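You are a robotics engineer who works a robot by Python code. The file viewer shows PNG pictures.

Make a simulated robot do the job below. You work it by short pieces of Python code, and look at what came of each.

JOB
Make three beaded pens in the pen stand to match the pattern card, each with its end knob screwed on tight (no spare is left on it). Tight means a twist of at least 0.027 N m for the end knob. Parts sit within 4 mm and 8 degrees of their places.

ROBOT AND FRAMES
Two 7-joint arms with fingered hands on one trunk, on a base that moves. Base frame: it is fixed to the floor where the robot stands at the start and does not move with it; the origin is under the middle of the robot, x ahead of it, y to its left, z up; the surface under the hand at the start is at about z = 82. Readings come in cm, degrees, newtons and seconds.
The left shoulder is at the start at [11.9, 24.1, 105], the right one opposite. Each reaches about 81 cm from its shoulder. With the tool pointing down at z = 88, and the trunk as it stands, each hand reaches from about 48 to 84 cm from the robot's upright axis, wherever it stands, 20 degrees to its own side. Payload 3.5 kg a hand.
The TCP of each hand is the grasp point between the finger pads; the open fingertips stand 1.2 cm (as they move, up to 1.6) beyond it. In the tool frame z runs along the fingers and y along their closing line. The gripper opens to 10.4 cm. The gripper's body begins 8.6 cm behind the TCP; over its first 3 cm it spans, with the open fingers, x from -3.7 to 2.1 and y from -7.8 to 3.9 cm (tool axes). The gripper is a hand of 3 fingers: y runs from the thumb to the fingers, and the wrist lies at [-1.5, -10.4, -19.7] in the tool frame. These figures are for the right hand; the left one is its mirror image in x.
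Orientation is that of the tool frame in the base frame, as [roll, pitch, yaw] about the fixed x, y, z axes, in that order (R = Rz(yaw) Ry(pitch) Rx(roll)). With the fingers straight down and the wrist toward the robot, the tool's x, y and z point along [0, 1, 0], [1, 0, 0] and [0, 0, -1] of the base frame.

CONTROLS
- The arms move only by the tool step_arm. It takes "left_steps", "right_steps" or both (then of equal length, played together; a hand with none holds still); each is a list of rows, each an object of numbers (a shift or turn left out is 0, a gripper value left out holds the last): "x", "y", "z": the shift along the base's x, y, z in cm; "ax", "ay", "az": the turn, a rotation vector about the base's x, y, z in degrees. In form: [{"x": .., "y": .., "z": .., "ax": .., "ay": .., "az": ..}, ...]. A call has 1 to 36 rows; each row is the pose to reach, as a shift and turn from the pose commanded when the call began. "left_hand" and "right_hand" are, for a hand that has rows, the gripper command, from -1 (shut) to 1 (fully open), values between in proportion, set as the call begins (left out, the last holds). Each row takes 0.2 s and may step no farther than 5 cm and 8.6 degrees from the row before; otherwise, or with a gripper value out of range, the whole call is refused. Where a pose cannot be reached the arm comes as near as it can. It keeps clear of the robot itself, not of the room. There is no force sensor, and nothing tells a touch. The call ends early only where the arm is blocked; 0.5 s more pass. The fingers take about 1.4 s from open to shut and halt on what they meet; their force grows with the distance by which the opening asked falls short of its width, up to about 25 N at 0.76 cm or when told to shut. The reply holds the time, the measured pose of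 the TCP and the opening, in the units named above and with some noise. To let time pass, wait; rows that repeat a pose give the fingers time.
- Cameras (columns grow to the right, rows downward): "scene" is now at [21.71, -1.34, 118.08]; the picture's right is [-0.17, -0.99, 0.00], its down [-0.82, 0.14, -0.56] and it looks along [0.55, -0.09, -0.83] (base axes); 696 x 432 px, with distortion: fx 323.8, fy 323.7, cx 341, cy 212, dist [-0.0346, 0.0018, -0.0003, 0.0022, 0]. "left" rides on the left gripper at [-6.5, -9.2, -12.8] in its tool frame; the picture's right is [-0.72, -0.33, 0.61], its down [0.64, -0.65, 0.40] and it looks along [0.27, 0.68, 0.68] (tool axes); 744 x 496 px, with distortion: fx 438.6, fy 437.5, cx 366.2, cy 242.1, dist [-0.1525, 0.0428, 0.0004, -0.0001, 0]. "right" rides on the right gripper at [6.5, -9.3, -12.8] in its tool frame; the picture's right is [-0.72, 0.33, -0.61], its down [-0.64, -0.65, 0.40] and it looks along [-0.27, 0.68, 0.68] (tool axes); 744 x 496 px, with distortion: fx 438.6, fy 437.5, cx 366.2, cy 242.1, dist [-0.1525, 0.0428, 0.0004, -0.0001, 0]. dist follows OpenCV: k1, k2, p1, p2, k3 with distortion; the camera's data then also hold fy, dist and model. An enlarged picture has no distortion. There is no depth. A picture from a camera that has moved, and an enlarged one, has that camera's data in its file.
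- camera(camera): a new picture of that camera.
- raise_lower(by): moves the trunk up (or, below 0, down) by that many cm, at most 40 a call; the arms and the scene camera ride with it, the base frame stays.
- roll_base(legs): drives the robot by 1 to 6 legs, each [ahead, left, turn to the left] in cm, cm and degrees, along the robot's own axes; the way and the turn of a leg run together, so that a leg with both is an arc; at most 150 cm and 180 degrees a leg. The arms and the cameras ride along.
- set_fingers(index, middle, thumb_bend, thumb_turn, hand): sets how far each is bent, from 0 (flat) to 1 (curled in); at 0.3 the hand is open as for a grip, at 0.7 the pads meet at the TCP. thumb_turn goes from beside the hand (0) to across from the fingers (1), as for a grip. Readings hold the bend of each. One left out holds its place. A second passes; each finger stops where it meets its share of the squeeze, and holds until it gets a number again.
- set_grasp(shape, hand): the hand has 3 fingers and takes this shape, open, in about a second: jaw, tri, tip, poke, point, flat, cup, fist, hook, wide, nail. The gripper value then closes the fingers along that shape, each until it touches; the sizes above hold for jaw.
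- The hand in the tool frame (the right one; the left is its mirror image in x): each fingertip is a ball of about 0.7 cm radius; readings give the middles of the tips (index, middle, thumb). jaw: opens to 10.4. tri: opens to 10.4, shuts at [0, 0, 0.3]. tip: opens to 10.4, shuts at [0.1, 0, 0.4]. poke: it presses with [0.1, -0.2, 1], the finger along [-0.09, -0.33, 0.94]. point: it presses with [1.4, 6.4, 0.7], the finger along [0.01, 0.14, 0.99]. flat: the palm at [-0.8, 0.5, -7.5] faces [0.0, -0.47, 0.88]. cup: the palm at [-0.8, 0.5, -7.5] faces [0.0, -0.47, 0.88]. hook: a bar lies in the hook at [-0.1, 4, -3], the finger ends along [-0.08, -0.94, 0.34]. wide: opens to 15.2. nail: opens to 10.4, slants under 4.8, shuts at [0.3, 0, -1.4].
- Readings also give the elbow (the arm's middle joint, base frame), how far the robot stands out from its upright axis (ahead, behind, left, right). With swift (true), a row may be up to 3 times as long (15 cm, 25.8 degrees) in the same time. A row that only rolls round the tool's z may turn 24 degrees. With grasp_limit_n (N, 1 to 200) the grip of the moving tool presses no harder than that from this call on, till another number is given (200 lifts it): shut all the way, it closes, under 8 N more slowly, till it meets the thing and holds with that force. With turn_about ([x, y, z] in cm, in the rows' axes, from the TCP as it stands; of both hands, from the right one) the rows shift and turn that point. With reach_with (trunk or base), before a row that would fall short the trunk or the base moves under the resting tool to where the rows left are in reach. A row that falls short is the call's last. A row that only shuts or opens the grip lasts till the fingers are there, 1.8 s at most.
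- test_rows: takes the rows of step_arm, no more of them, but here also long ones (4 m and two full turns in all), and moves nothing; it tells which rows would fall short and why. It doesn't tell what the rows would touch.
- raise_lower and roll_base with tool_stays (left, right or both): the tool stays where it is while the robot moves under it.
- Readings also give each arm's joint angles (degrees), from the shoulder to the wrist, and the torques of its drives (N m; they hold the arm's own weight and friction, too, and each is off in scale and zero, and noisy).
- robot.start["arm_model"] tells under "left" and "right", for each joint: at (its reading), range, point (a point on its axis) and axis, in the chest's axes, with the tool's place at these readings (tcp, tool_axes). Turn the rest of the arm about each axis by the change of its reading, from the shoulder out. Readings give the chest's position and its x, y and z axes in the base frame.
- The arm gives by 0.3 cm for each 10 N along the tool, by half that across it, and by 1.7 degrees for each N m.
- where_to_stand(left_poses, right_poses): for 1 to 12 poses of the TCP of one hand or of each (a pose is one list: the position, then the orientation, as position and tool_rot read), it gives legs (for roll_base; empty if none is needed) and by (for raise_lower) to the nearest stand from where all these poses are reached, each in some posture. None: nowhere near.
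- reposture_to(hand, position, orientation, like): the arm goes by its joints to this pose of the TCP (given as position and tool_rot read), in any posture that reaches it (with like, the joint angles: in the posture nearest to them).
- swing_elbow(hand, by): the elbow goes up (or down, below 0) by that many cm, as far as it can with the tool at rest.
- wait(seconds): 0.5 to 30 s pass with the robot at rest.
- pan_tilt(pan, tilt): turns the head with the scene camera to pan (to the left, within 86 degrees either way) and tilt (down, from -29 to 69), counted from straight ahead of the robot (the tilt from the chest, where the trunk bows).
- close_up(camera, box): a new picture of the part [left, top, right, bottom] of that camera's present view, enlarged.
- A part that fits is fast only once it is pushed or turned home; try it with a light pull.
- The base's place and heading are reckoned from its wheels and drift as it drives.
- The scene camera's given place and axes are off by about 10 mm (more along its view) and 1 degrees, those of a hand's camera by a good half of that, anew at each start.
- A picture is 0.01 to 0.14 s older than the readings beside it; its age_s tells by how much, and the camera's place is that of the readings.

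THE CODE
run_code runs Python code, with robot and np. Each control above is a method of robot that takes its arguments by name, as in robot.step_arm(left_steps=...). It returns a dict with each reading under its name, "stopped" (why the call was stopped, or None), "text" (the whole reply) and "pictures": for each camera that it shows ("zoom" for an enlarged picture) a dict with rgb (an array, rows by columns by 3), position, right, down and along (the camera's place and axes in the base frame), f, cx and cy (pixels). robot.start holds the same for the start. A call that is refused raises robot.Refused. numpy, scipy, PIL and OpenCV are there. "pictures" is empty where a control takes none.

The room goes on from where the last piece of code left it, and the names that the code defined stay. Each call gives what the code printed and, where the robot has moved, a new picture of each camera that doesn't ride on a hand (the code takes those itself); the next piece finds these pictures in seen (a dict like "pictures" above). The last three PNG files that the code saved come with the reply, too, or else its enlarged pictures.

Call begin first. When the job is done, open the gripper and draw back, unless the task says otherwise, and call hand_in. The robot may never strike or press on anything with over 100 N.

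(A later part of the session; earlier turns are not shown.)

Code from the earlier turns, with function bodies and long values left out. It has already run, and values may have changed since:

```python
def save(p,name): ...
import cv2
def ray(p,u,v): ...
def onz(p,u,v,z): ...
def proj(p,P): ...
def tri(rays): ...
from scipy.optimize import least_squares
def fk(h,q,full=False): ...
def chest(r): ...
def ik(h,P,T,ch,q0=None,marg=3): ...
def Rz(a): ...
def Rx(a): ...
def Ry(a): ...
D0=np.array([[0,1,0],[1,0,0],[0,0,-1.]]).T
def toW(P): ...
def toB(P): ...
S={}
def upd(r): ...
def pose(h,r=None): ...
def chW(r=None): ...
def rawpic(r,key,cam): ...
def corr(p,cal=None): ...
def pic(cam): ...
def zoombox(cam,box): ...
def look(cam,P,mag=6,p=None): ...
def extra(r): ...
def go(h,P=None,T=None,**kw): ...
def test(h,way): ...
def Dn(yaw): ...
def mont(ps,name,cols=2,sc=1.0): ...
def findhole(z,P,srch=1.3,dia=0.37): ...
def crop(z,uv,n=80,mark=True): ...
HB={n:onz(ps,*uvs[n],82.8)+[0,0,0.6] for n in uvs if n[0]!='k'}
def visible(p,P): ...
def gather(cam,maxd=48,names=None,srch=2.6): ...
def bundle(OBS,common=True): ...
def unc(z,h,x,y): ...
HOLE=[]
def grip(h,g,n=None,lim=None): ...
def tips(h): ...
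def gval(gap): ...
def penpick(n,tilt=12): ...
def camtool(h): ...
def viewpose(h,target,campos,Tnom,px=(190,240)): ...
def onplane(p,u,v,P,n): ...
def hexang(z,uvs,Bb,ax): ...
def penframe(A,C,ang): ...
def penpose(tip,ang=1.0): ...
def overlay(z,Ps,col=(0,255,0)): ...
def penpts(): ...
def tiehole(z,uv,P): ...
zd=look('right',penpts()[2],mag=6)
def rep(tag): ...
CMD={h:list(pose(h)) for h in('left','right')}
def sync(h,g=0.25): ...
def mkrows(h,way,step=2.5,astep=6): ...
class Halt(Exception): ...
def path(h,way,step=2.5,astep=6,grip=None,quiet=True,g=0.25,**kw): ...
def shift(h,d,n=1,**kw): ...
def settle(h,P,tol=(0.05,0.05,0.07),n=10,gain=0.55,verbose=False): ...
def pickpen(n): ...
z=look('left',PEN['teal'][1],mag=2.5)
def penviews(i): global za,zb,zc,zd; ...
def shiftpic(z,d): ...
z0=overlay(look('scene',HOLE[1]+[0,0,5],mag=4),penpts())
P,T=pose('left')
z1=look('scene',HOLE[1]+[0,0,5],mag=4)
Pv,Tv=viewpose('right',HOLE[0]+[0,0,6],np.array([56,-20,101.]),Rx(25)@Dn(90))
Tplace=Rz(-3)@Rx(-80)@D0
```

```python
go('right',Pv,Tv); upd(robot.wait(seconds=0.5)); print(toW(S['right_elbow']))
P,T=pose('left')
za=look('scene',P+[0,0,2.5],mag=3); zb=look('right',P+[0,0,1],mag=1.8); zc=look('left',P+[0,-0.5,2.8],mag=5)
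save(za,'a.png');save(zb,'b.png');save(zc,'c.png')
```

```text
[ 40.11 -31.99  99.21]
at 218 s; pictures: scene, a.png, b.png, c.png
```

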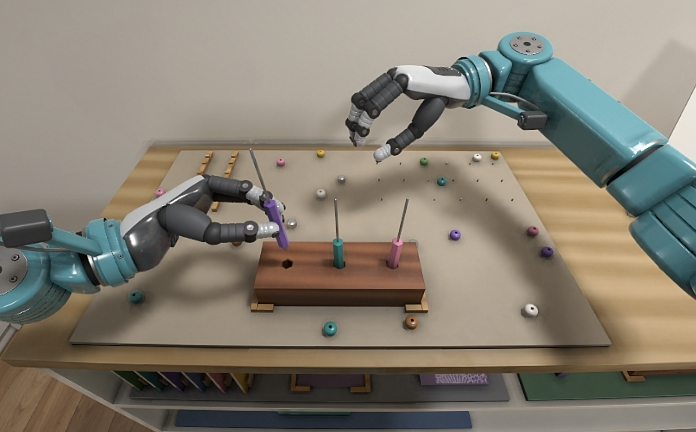

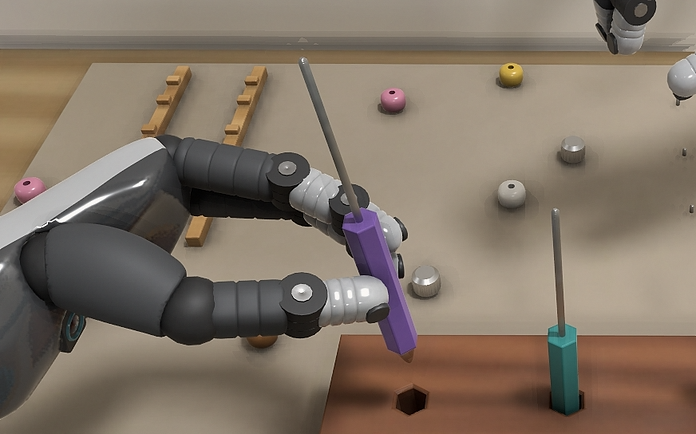

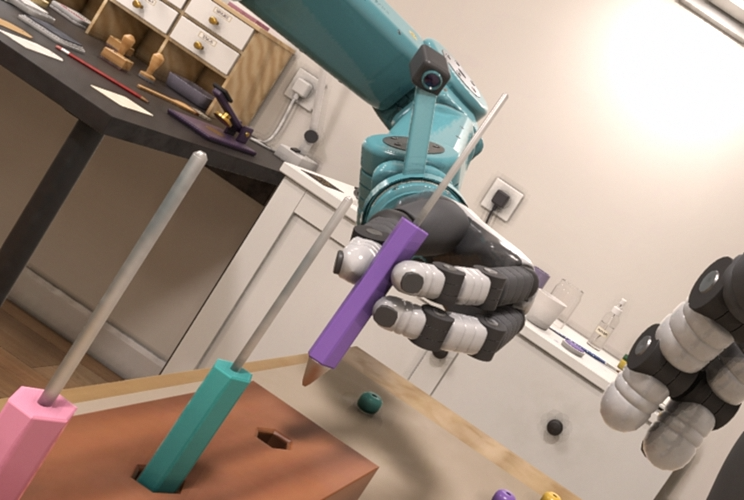

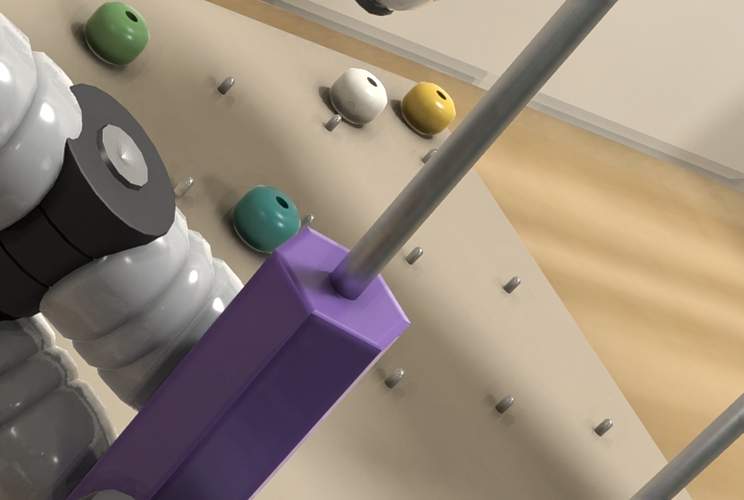

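```python
q,d=tiehole(zb,(274,438),HOLE[0]+[0,0,0.07]); print(d)
A,e=tri([ray(za,302,59),ray(q,505,95)]); print(A,np.array(e))
Bb,e=tri([ray(za,359,219),ray(q,415,226),ray(zc,344,290)]); print(Bb,np.array(e))
C,e=tri([ray(za,411,363),ray(q,304,385)]); print(C,np.array(e))
ax=(A-C)/np.linalg.norm(A-C); print(ax,np.linalg.norm(A-C))
a1=hexang(zc,[(307,227),(410,323),(379,350),(314,313),(275,252)],Bb,ax); print(a1)
PF=penframe(A,C,a1[0])
Pg,Tg=penpose(HOLE[0]+[0,0,1.0]); print(Pg,Tg[:,2]); print(test('left',[(Pg,Tg),(Pg-[0,0,4],Tg)]).split('\n')[0])
go('left',Pg,Tg,step=0.7,astep=2)
Pg,Tg=penpose(HOLE[0]+[0,0,-0.3]); go('left',Pg,Tg,step=0.4); settle('left',Pg,tol=(.08,.08,.15))
print(penpts()[0]-HOLE[0],S['left_joint angles']); penviews(0)
```

```text
[ 1.2  -1.67]
[ 45.36   8.63 103.85] [0.08 0.08]
[45.38  7.93 97.43] [0.08 0.08 0.08]
[45.41  7.14 89.64] [0.02 0.02]
[-0.    0.1   0.99] 14.292754030632686
(np.float64(3.184883528423084), np.float64(0.9923655968503089))
[45.64  7.99 93.33] [-0.09 -0.96 -0.27]
every row is in reach
[ 0.07 -0.06 -0.32] [106.6, 69.6, -114.3, 134.6, 143.2, 10.8, 13.6]
at 221 s; pictures: scene, a.png
```

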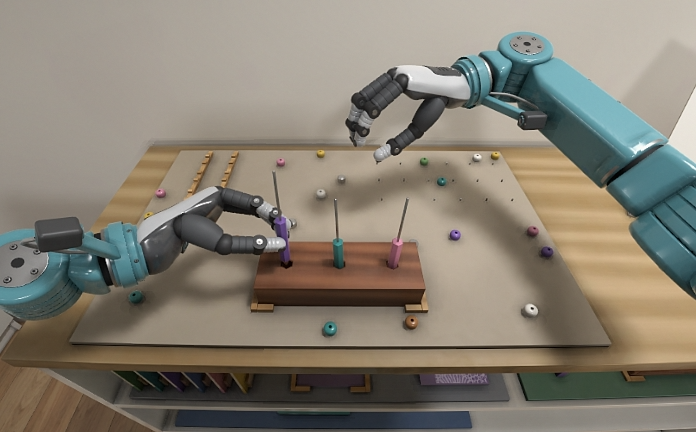

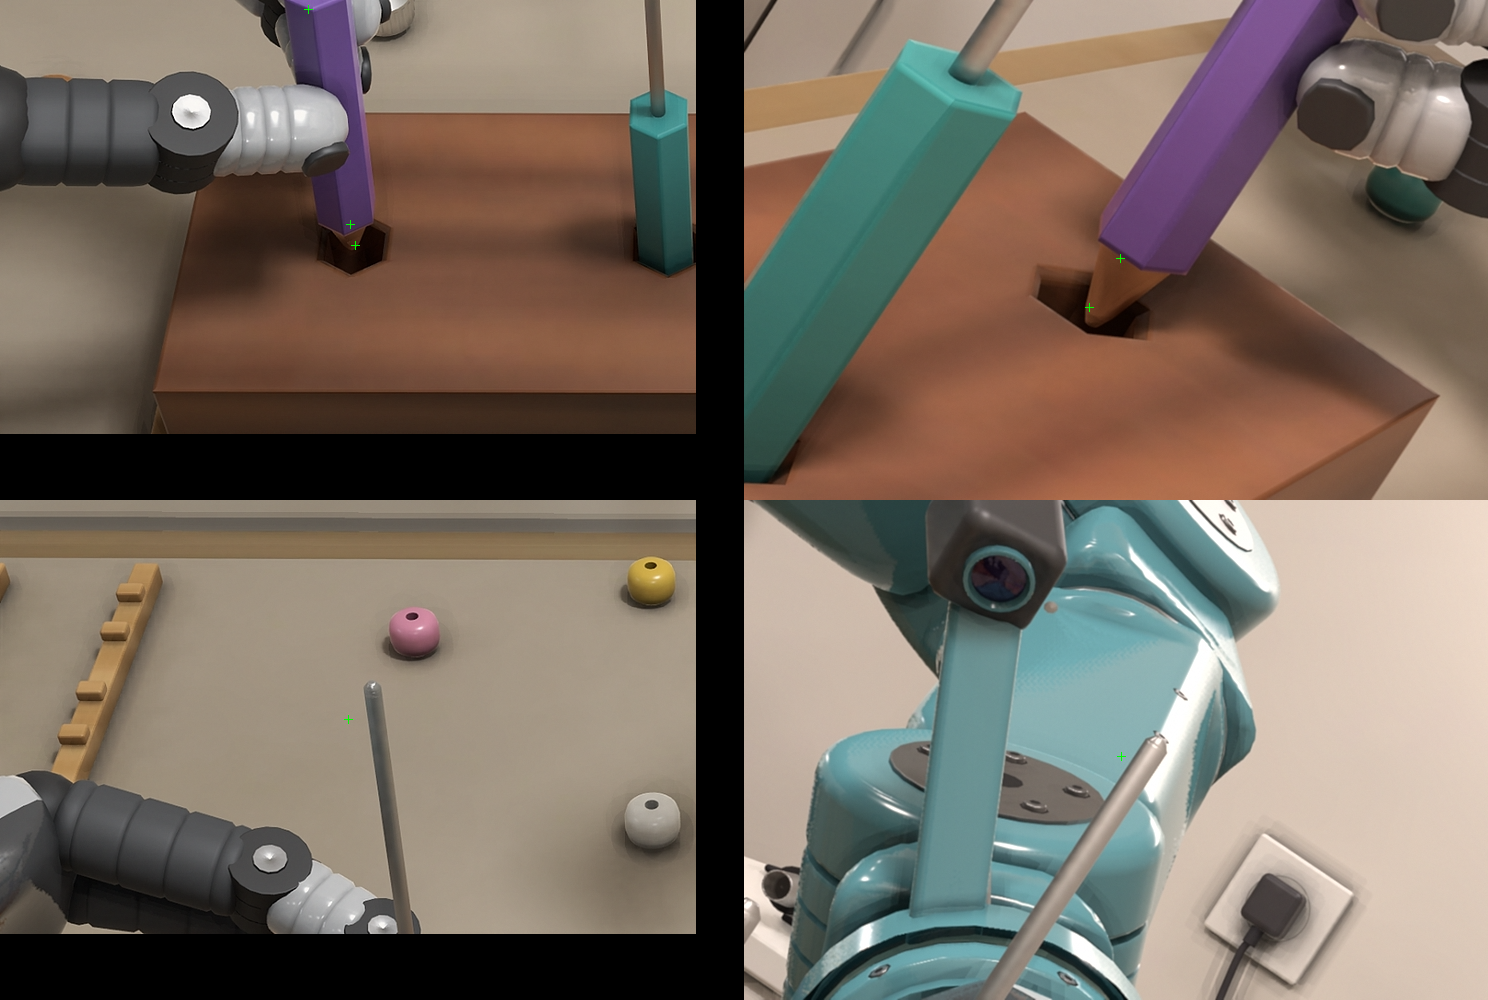

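```python
q,d=tiehole(zb,(1091-744,302),HOLE[0]+[0,0,0.09]); print(d)
R1,e=tri([ray(za,346,218),ray(q,1144-744,247)]); print(R1-HOLE[0],np.array(e))
A,e=tri([ray(zc,372,186),ray(shiftpic(zd,d),1160-744,238)]); print(A-HOLE[0],np.array(e))
ax=(A-R1)/np.linalg.norm(A-R1); C=R1-1.15*ax
PF=penframe(A,C,1.0)
Pg,Tg=penpose(HOLE[0]+[0.04,0,-0.6]); go('left',Pg,Tg,step=0.3,astep=1); settle('left',Pg,tol=(.06,.06,.15))
print(penpts()[0]-HOLE[0],S['left_fingertips'])
penviews(0)
```

```text
[ 0.62 -2.18]
[0.09 0.12 0.94] [0.06 0.06]
[ 0.4  -0.36 14.16] [0.01 0.01]
[ 0.05 -0.01 -0.48] [[-0.87, 1.0, 0.44], [0.94, 1.07, 0.45], [0.06, -1.2, 0.27]]
at 222 s; pictures: scene, a.png
```

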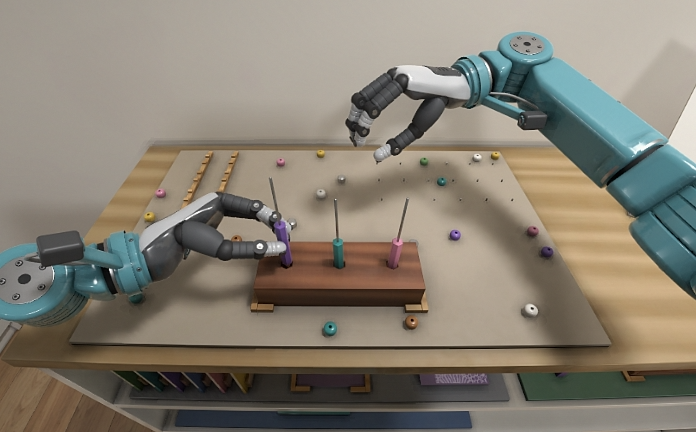

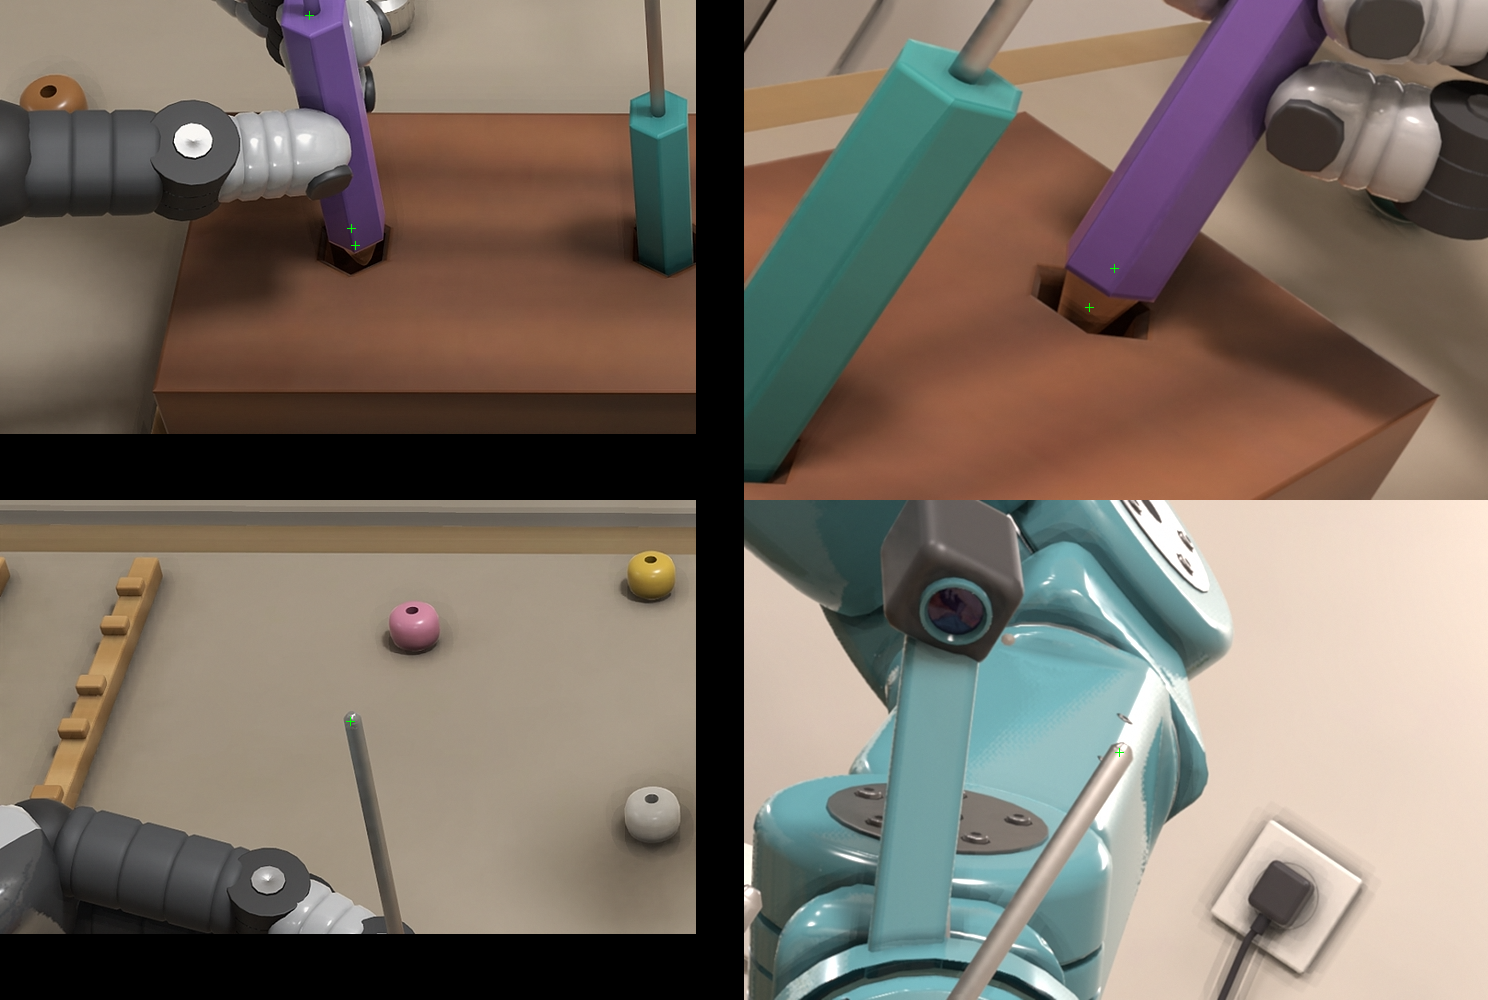

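```python
print(shift('left',[0.0,0.07,-1.0],5)); print(penpts()[0]-HOLE[0],S['left_fingertips'])
penviews(0)
```

```text
[-0.09 -0.09 -0.99]
[-0.06 -0.1  -1.47] [[-0.87, 1.0, 0.44], [0.94, 1.07, 0.45], [0.08, -1.22, 0.29]]
at 223 s; pictures: scene, a.png
```

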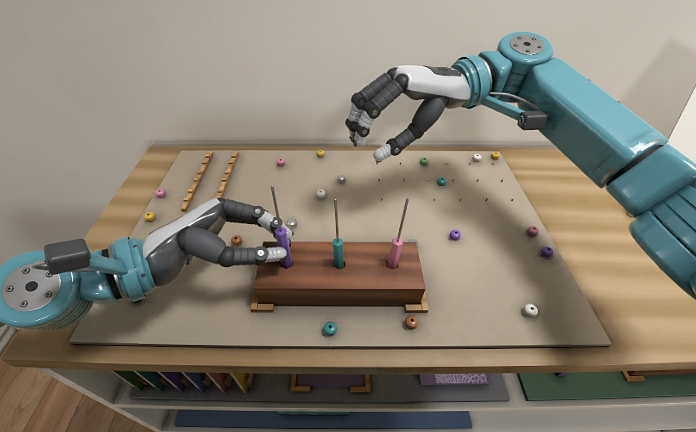

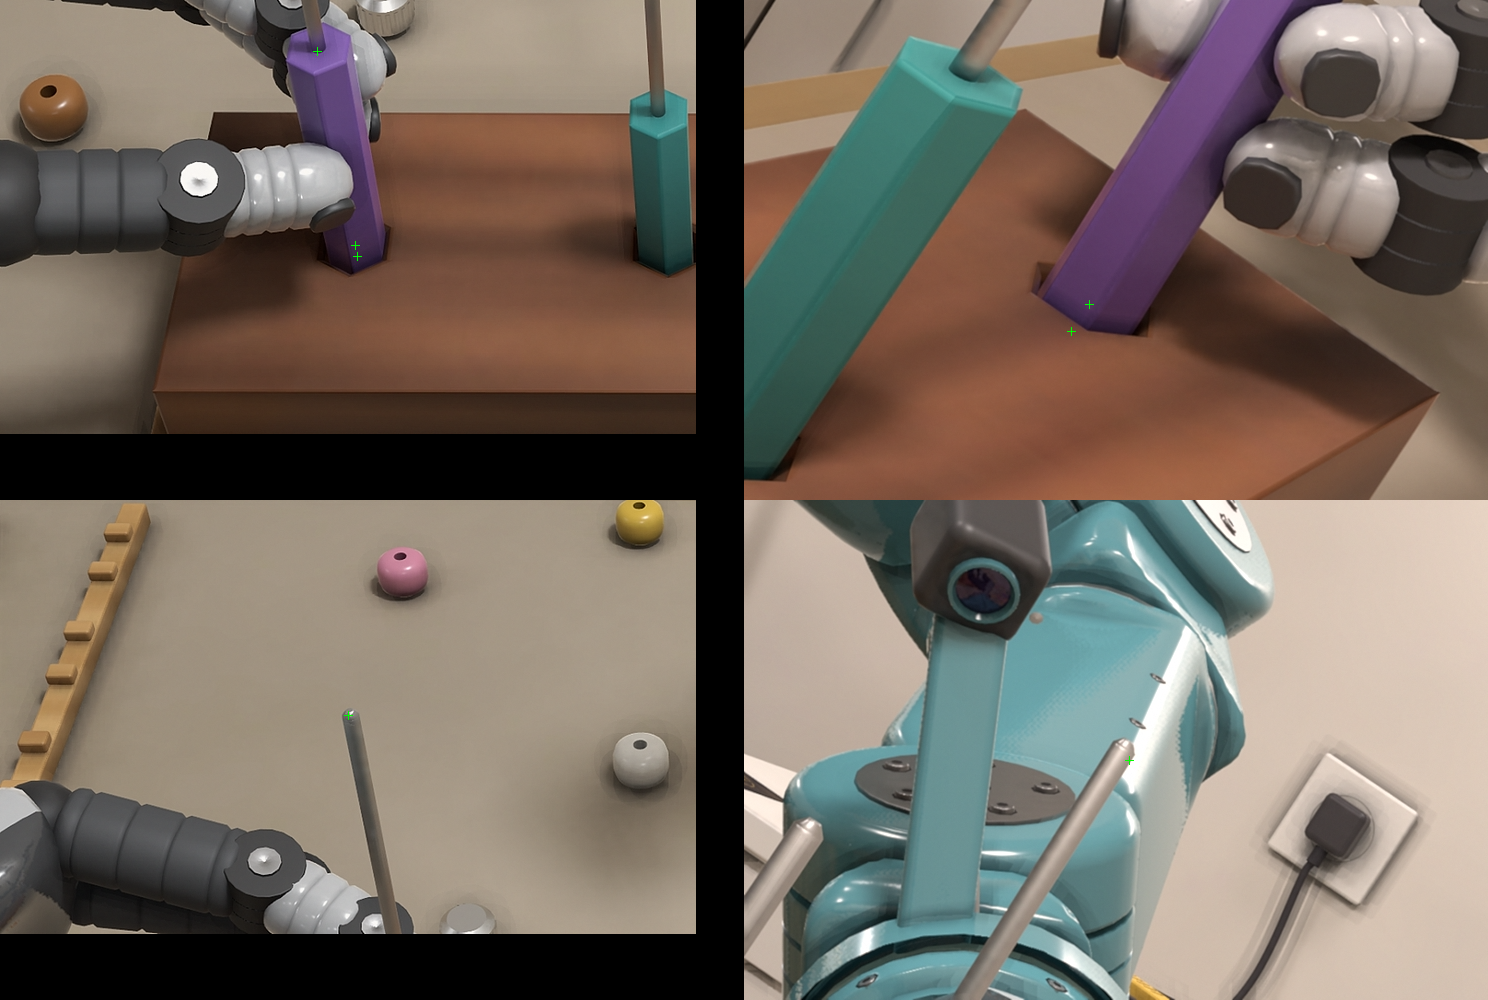

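```python
print(shift('left',[0.02,0.05,-1.3],6)); print(penpts()[0]-HOLE[0],S['left_fingertips'])
grip('left',gval(3.2),lim=200); upd(robot.wait(seconds=0.5))
P,T=pose('left')
path('left',[(P+[0,4,2],None),(P+[2,10,10],None)],step=1.5)
go('left',[52,19,101],Dn(-50),step=3,astep=7); upd(robot.wait(seconds=0.5))
print(S['left_joint angles'],toW(S['left_elbow']))
TIP=[h+[0,0,10.7] for h in HOLE]
zs=[look('scene',t) for t in TIP]+[look('right',t) for t in TIP]
mont([overlay(z,[t]) for z,t in zip(zs,TIP+TIP)],'a.png',cols=3,sc=0.7)
```

```text
[ 0.18 -0.1  -1.38]
[ 0.14 -0.19 -2.85] [[-0.81, 0.95, 0.41], [0.94, 1.07, 0.45], [0.08, -1.22, 0.29]]
[98.0, 50.4, -49.5, 109.1, 91.8, -87.8, 7.8] [ 32.58  45.84 104.72]
at 233 s; pictures: scene, a.png
```

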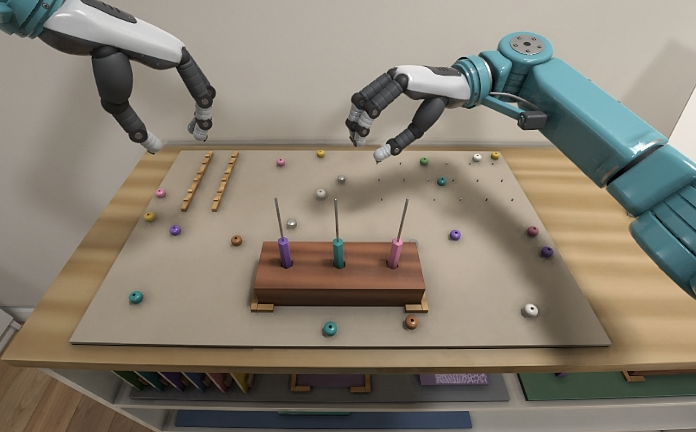

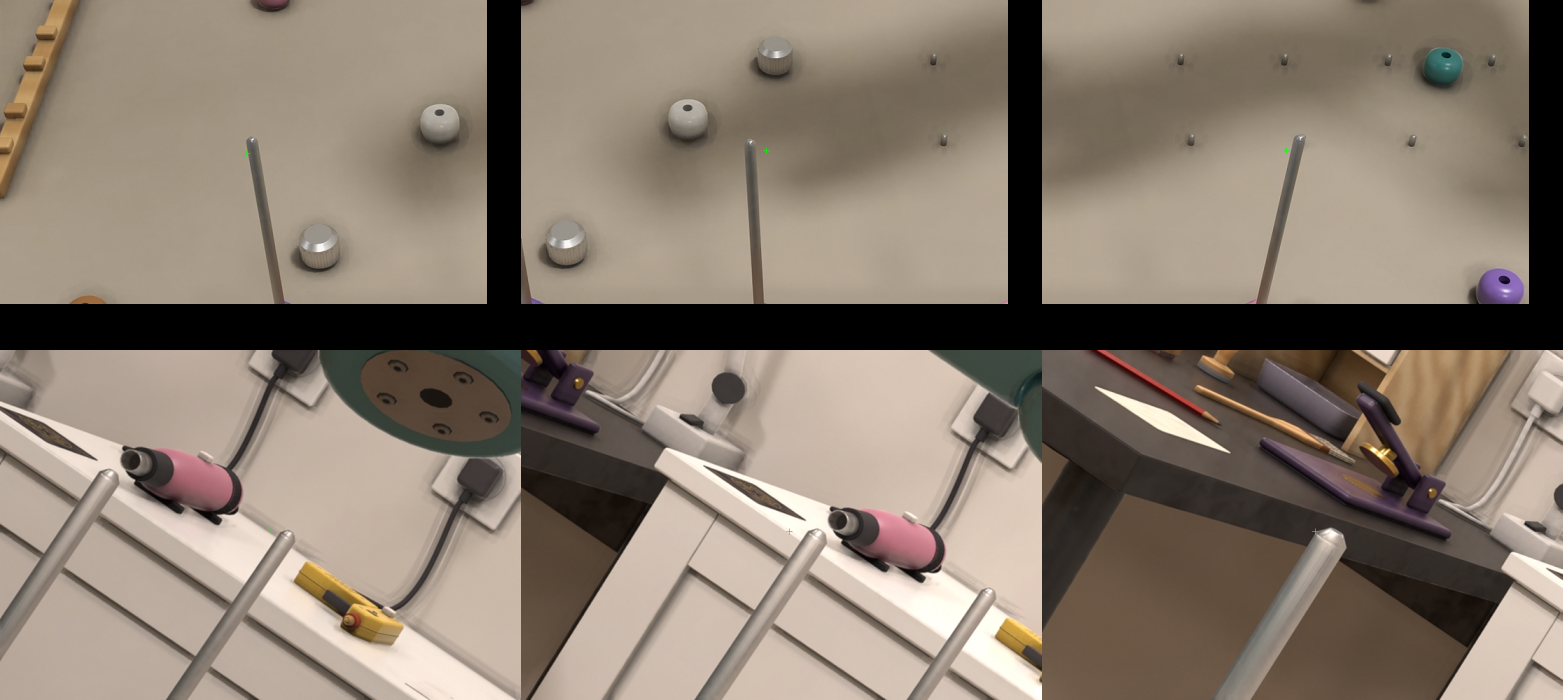

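```python
m=lambda x,y,c,r:((x-c*521)/0.7,(y-r*350)/0.7)
for i,(a,b) in enumerate([((252,139),(291,532)),((751,141),(820,530)),((1301,137),(1335,531))]):
    TIP[i],e=tri([ray(zs[i],*m(*a,i,0)),ray(zs[3+i],*m(*b,i,1))]); print(TIP[i],TIP[i]-HOLE[i],np.array(e))
c=crop(zs[5],proj(zs[5],TIP[2]),60); print('px/cm',zs[5]['f']/((TIP[2]-zs[5]['position'])@zs[5]['along']))
zb1=look('left',HB['wh1']); zb2=look('scene',HB['br1']); zp=look('scene',[61,-12,83]); zp2=look('right',HB['wh1'])
mont([cv2.resize(c,None,fx=4,fy=4,interpolation=cv2.INTER_CUBIC),overlay(zb1,[HB['wh1']-[0,0,k] for k in(0,.6,1.2)]),overlay(zb2,[HB['br1']-[0,0,k] for k in(0,.6,1.2)]),overlay(zp2,[HB['wh1']-[0,0,k] for k in(0,.6,1.2)])],'a.png')
save(pic('left'),'b.png')
```

```text
[45.81  7.35 97.8 ] [ 0.35 -0.09 10.86] [0.01 0.01]
[45.73  1.32 97.79] [ 0.14  0.37 10.88] [0.02 0.02]
[46.09 -5.9  97.77] [ 0.37 -0.35 10.86] [0.04 0.04]
px/cm 147.37961219678346
at 233 s; pictures: a.png, b.png
```

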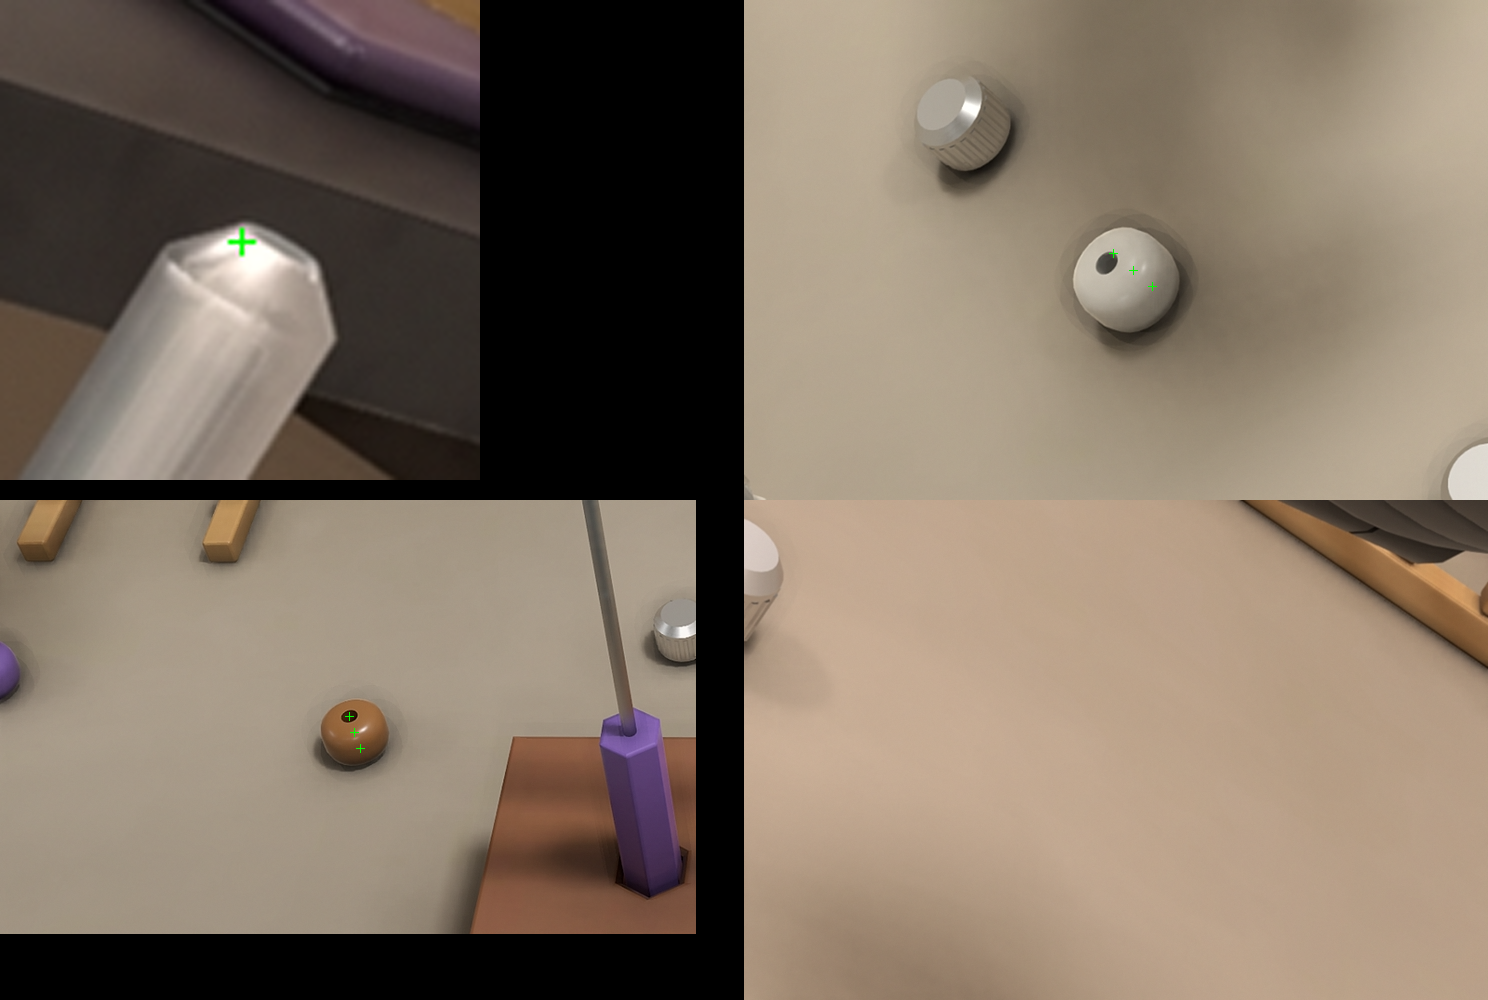

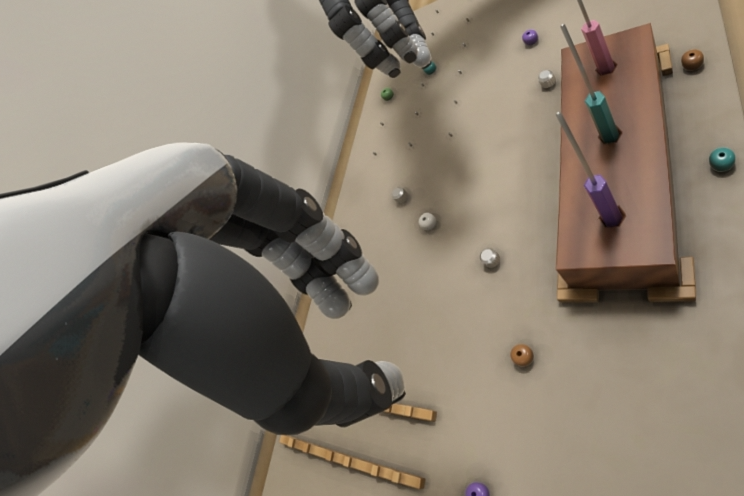

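```python
go('right',[54,-18,101],Dn(55),step=3,astep=7)
def st(): return np.r_[pose('left')[0],pose('right')[0],chW()[0],np.degrees(np.arcsin(chW()[1][0,2]))]
a=st(); print(a)
for by in(-0.3,-0.3,-0.3,0.9,5,-0.3,-0.3,5,-0.3,-0.3,-0.3):
    r=upd(robot.raise_lower(by=by)); b=st(); print(by,np.round(b-a,2),S['left_joint angles'],extra(r),S['clock']); a=b
print(a)
sync('left',1);sync('right',1)
```

```text
[ 52.1   18.93 100.91  54.07 -18.05 101.06   9.35   0.15 106.78  15.31]
-0.3 [-0.18  0.03 -0.16  0.   -0.03 -0.36  0.02  0.04 -0.35  0.17] [88.5, 44.5, -36.6, 109.5, 85.6, -96.2, 7.4] [] 236.1
-0.3 [-0.05  0.04 -0.27  0.05  0.05 -0.24  0.11  0.01 -0.26  0.26] [86.7, 42.3, -32.9, 109.8, 83.8, -99.3, 7.4] [] 236.9
-0.3 [ 0.18  0.01 -0.28 -0.02 -0.08 -0.27  0.07 -0.05 -0.19  0.11] [85.7, 41.5, -31.6, 109.9, 82.9, -100.3, 7.3] [] 237.8
0.9 [-0.03 -0.09  0.9  -0.09  0.01  0.88 -0.24 -0.11  0.49 -0.41] [85.7, 40.7, -31.1, 109.2, 82.7, -101.0, 6.9] [] 238.7
5 [-0.    0.04  4.85  0.19  0.07  4.81 -2.01  0.15  5.29 -3.36] [82.6, 38.7, -31.8, 104.4, 80.5, -100.6, 3.5] [] 240.0
-0.3 [ 0.05 -0.05 -0.2  -0.06 -0.03 -0.11  0.01 -0.03 -0.17  0.07] [82.5, 38.8, -31.8, 104.7, 80.4, -100.5, 3.5] [] 240.8
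-0.3 [-0.04  0.1  -0.23 -0.07 -0.01 -0.23  0.16  0.02 -0.48  0.24] [82.4, 38.2, -30.6, 104.9, 80.0, -101.5, 3.6] [] 241.7
5 [ 0.22 -0.12  4.74  0.06  0.06  4.8  -1.72 -0.13  5.06 -2.86] [80.0, 36.7, -31.4, 100.8, 78.1, -100.6, 0.5] [] 243.0
-0.3 [-0.29 -0.1  -0.22 -0.07  0.06 -0.08 -0.    0.09  0.05  0.05] [80.0, 36.7, -31.3, 101.1, 78.1, -100.6, 0.7] [] 243.8
-0.3 [-0.04  0.13 -0.12 -0.11 -0.15 -0.37  0.18  0.03 -0.54  0.16] [79.6, 36.3, -30.4, 101.4, 77.6, -101.3, 0.7] [] 244.6
-0.3 [ 0.13 -0.05 -0.36  0.19  0.09 -0.35  0.03 -0.07 -0.28  0.21] [79.8, 36.2, -30.1, 101.7, 77.6, -101.6, 0.9] [] 245.5
[ 52.03  18.88 109.56  54.15 -18.01 109.54   5.96   0.1  115.4    9.95]
at 245 s; pictures: scene
```

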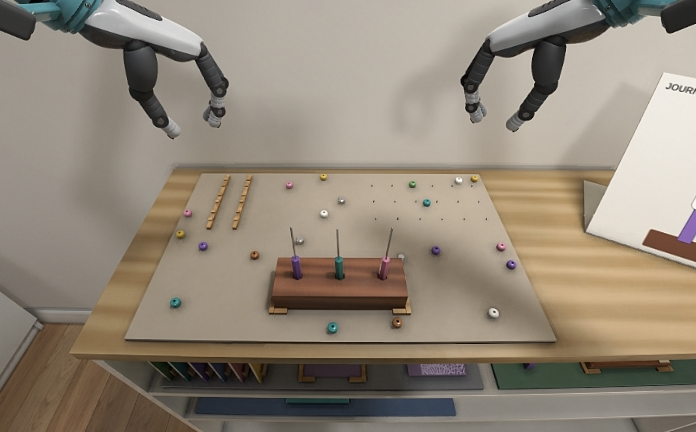

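```python
upd(robot.raise_lower(by=-9.3)); sync('left',1);sync('right',1); print(chW()[0])
def holefit(z,P,srch=0.6,dia=0.40):
    """sub-pixel rim of the dark hole: centre pixel, rim points"""
    f=findhole(z,P,srch=srch,dia=dia)
    if f is None: return None
    c=f[0]; s=z['f']/((np.array(P)-z['position'])@z['along'])
    g=cv2.GaussianBlur(z['rgb'].astype(np.float32).max(2),(0,0),0.7)
    from scipy.ndimage import map_coordinates
    th=np.linspace(0,2*np.pi,90,endpoint=False); rr=np.arange(0.05*s,0.33*s,0.25)
    def edges(c,lo=None):
        X=c[0]+np.outer(np.cos(th),rr);Y=c[1]+np.outer(np.sin(th),rr)
        I=map_coordinates(g,[Y,X],order=1); G=np.gradient(I,axis=1)
        if lo is not None: G=G*(abs(rr[None]-lo[:,None])<2.5)
        G=cv2.GaussianBlur(G,(7,1),1.5); k=G.argmax(1)
        return np.stack([X[np.arange(len(th)),k],Y[np.arange(len(th)),k]],1)
    def rad(E,c):
        (cu,cv),(a,b),an=E; an=np.radians(an); return 1/np.sqrt((np.cos(th-an)/(a/2))**2+(np.sin(th-an)/(b/2))**2)
    def robust(p):
        keep=np.ones(len(p),bool)
        for it in range(6):
            E=cv2.fitEllipse(p[keep].astype(np.float32)); (cu,cv),(a,b),an=E; an=np.radians(an)
            d=p-[cu,cv]; x=d@[np.cos(an),np.sin(an)];y=d@[-np.sin(an),np.cos(an)]
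            r=(np.sqrt((x/(a/2))**2+(y/(b/2))**2)-1)*np.sqrt(a*b)/2
            keep=abs(r)<max(0.35,2.2*np.median(abs(r)))
        return E,keep,r
    E,keep,r=robust(edges(c)); c=np.array(E[0]); p=edges(c,rad(E,c)); E,keep,r=robust(p)
    return dict(c=np.array(E[0]),pts=p[keep],E=E,rms=r[keep].std(),n=int(keep.sum()))
def holepose(z,hf,P,n0=np.array([0,0,1.]),depth=None):
    """circle with the centre near P (depth kept): centre, normal, diameter"""
    o=z['position']; D=np.array([ray(z,*p)[1] for p in hf['pts']]); d0=ray(z,*hf['c'])[1]
    L=(np.array(P)-o)@d0; a=np.cross(d0,[0,0,1.]);a/=np.linalg.norm(a);b=np.cross(d0,a)
    e1=np.cross(n0,a);e1/=np.linalg.norm(e1);e2=np.cross(n0,e1)
    def un(x):
        n=n0+x[2]*e1+x[3]*e2; return o+L*d0+x[0]*a+x[1]*b,n/np.linalg.norm(n)
    def f(x):
        C,n=un(x); Q=o+D*(((C-o)@n)/(D@n))[:,None]; return np.linalg.norm(Q-C,axis=1)-x[4]
    s=least_squares(f,[0,0,0,0,0.2]); C,n=un(s.x); return C,n,2*s.x[4]
def seebead(h,n):
    z=look(h,HB[n]); hf=holefit(z,HB[n],srch=0.8)
    if hf is None: save(z,'a.png'); raise Halt('no hole seen')
    P=onz(z,*hf['c'],84.1); C,nn,D=holepose(z,hf,P)
    print(' bead',n,'off',np.round((P-HB[n])*10,1),'tilt deg',np.degrees(nn[:2]),'dia %.3f rms %.2f n %d'%(D,hf['rms'],hf['n']))
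    return P,z
BZ=84.10; BY=0.08
def approach(h,n,yaw):
    T=Dn(yaw); G=lambda P:np.array([P[0],P[1],BZ])-T@[0,BY,0]
    P0=pose(h)[0]; top=max(P0[2],100.5)
    path(h,[([P0[0],P0[1],top],None),(G(HB[n])+[0,0,top-BZ],T)],step=3,astep=7,grip=gval(2.9))
    go(h,G(HB[n])+[0,0,1.6],step=2.2)
    P,z0=seebead(h,n)
    go(h,G(P)+[0,0,0.05],step=0.5)
    for i in range(6):
        P,z=seebead(h,n); e=G(P)-pose(h)[0]; print('  err',np.round(e*10,1))
        if np.linalg.norm(e[:2])<0.08 and abs(e[2])<0.08: break
        shift(h,e*0.7)
    return z
z=approach('left','br1',-60)
mont([z,look('scene',HB['br1'])],'a.png')
```

```text
[  9.53   0.19 106.07]
Traceback (most recent call last):
  File "code53", line 57, in <module>
    z=approach('left','br1',-60)
  File "code53", line 50, in approach
    P,z0=seebead(h,n)
         ~~~~~~~^^^^^
  File "code53", line 40, in seebead
    if hf is None: save(z,'a.png'); raise Halt('no hole seen')
                                    ^^^^^^^^^^^^^^^^^^^^^^^^^^
Halt: no hole seen
at 250 s; pictures: scene, a.png
```

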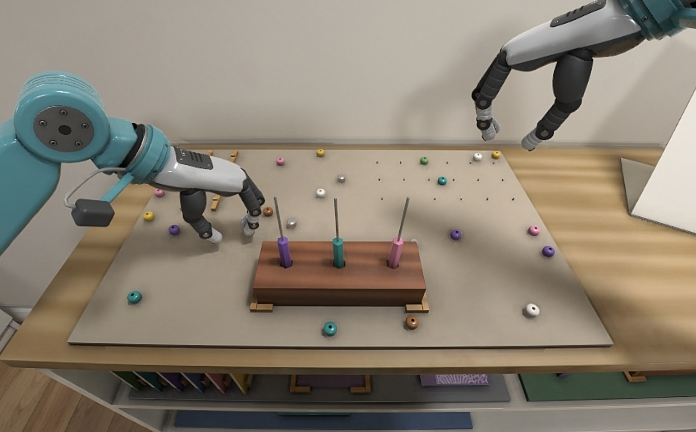

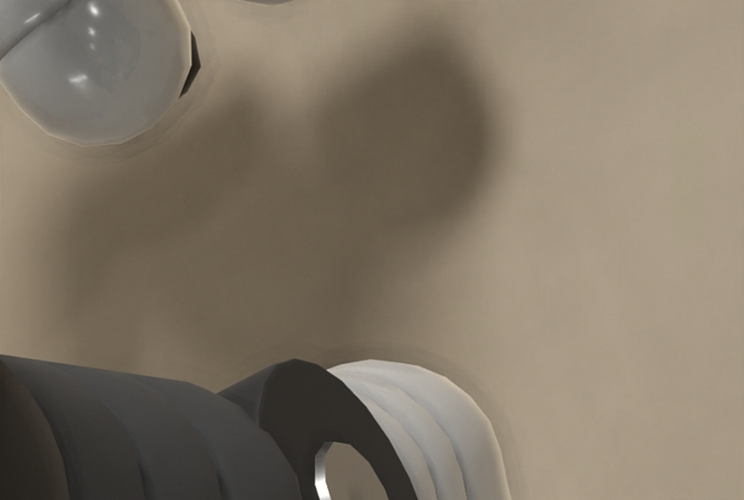

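```python
print(pose('left'),CMD['left'][0],toW(S['left_elbow']),S['left_joint angles'],S['left_fingertips'],S['left_joint torques'],chW()[0])
ps=pic('scene'); z=look('scene',[55,15,84],mag=4); 
pl=pic('left'); pr=pic('right')
mont([overlay(z,[HB['br1']]),overlay(pl,HB.values()),overlay(ps,HB.values()),pr],'a.png')
```

```text
(array([51.84, 16.24, 85.7 ]), array([[ 0.87,  0.5 ,  0.  ],
       [ 0.5 , -0.87, -0.  ],
       [ 0.  ,  0.  , -1.  ]])) [51.81 16.19 85.7 ] [30.42 43.16 91.94] [64.6, 42.5, -35.6, 114.0, 74.7, -84.5, -7.6] [[-0.88, 2.08, 0.37], [0.88, 2.15, 0.38], [0.0, -2.29, 0.28]] [6.73, 2.3, 3.16, 1.8, 0.07, 0.36, -0.05] [  9.56   0.19 106.08]
at 250 s; pictures: a.png
```

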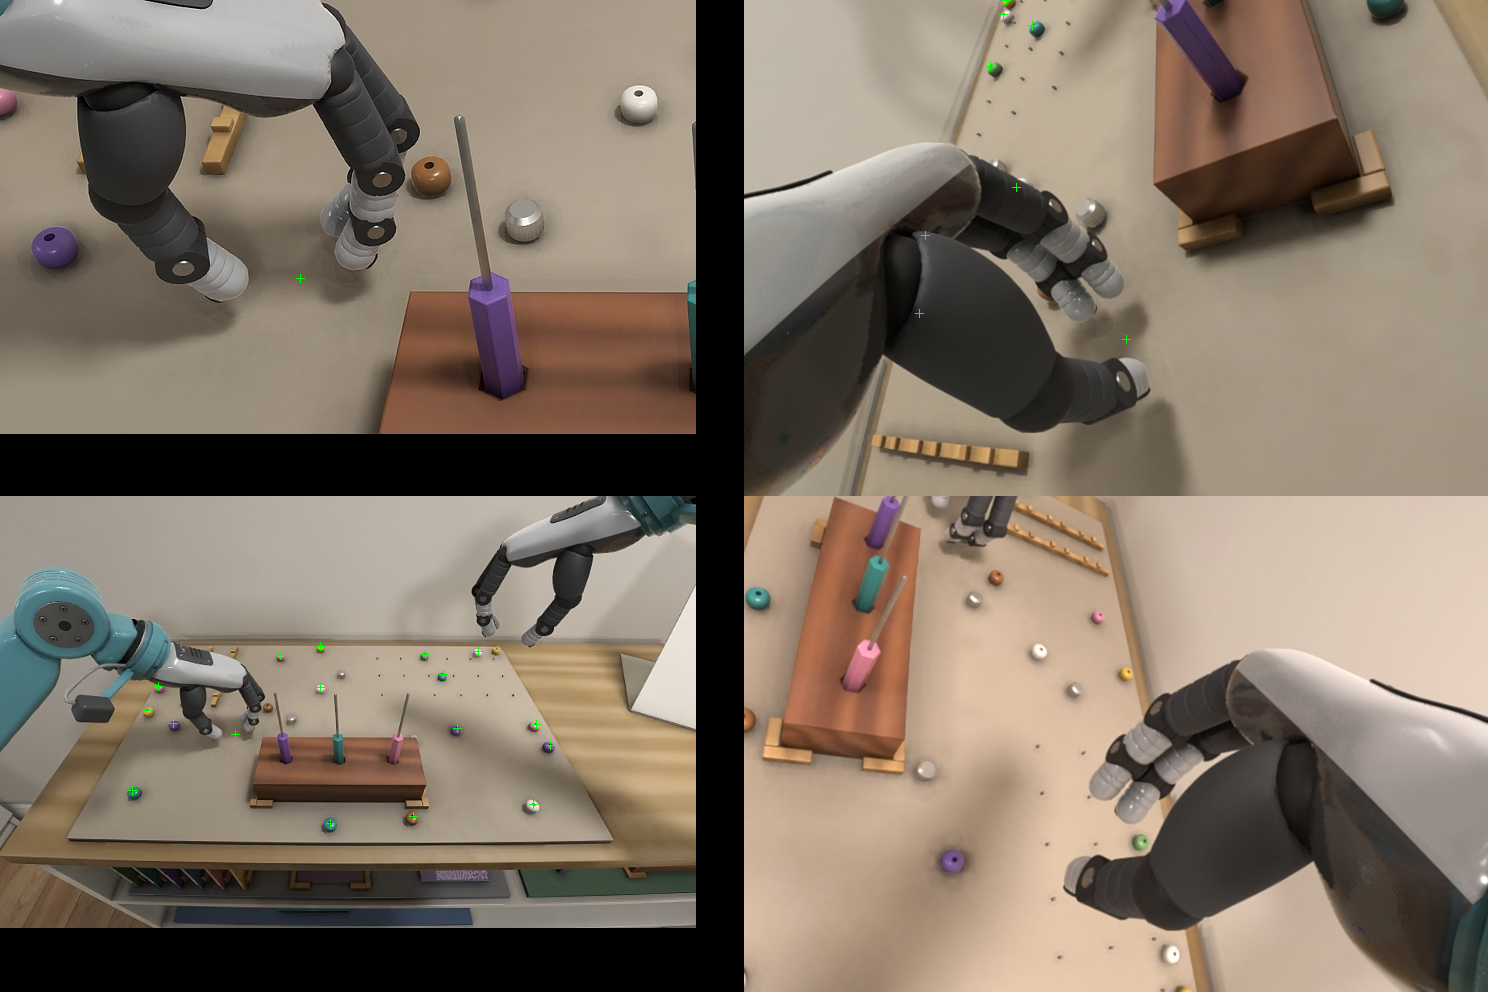

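```python
HB['br1']=onz(z,429,165,84.1); print(HB['br1'])
def approach(h,n,yaw,top=100.5,gap=2.9):
    T=Dn(yaw); G=lambda P:np.array([P[0],P[1],BZ])-T@[0,BY,0]
    P0=pose(h)[0]; t0=max(P0[2],top)
    path(h,[([P0[0],P0[1],t0],None),(G(HB[n])+[0,0,top-BZ],T)],step=2.5,astep=7,grip=gval(gap))
    go(h,G(HB[n])+[0,0,4],step=2.0)
    path(h,[(G(HB[n])+[0,0,1.6],None)],step=0.8)
    P,z0=seebead(h,n)
    go(h,G(P)+[0,0,0.05],step=0.5)
    for i in range(6):
        P,z=seebead(h,n); e=G(P)-pose(h)[0]; print('  err',np.round(e*10,1))
        if np.linalg.norm(e[:2])<0.08 and abs(e[2])<0.08: break
        shift(h,e*0.7)
    return z
shift('left',[0,0,5],4)
r=upd(robot.swing_elbow(hand='left',by=7)); sync('left',1); print(toW(S['left_elbow']))
z=approach('left','br1',-60,top=91)
mont([z,look('scene',HB['br1'])],'a.png')
```

```text
[57.75 12.47 84.1 ]
[ 31.31  46.34 100.68]
Traceback (most recent call last):
  File "code55", line 17, in <module>
    z=approach('left','br1',-60,top=91)
  File "code55", line 8, in approach
    P,z0=seebead(h,n)
         ~~~~~~~^^^^^
  File "code53", line 40, in seebead
    if hf is None: save(z,'a.png'); raise Halt('no hole seen')
                                    ^^^^^^^^^^^^^^^^^^^^^^^^^^
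Halt: no hole seen
at 256 s; pictures: scene, a.png
```

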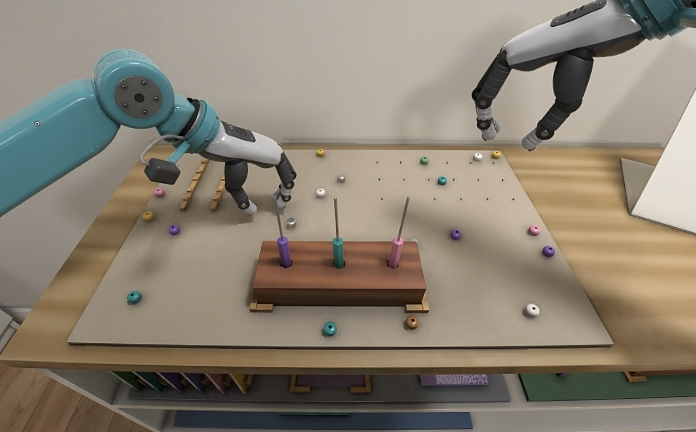

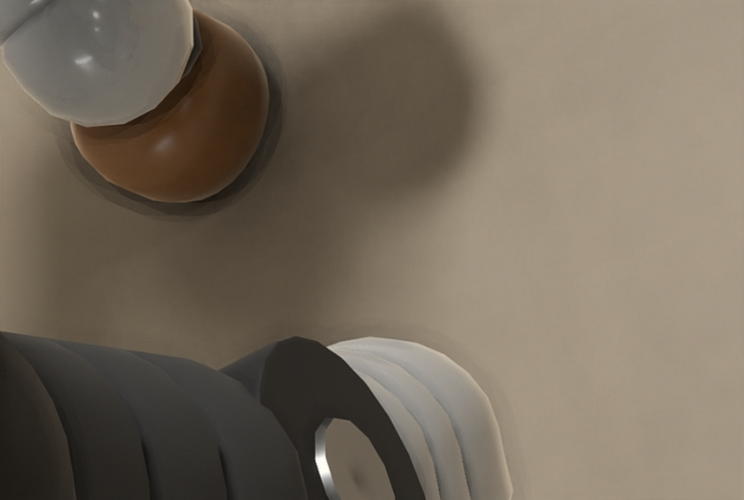

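```python
go('left',pose('left')[0]+[-3,5,7],step=1.5)
zs=[]
for i in range(4):
    z=look('scene',[60,11,84],mag=6); f=findhole(z,[60,11,84.1],srch=5,dia=0.4); zs.append(z)
    print(S['clock'],None if f is None else onz(z,*f[0],84.1))
    upd(robot.wait(seconds=1.5))
mont(zs,'a.png')
```

```text
257.7 [60.16 11.02 84.1 ]
259.2 [60.17 11.02 84.1 ]
260.7 [60.17 11.02 84.1 ]
262.2 [60.17 11.02 84.1 ]
at 264 s; pictures: scene, a.png
```

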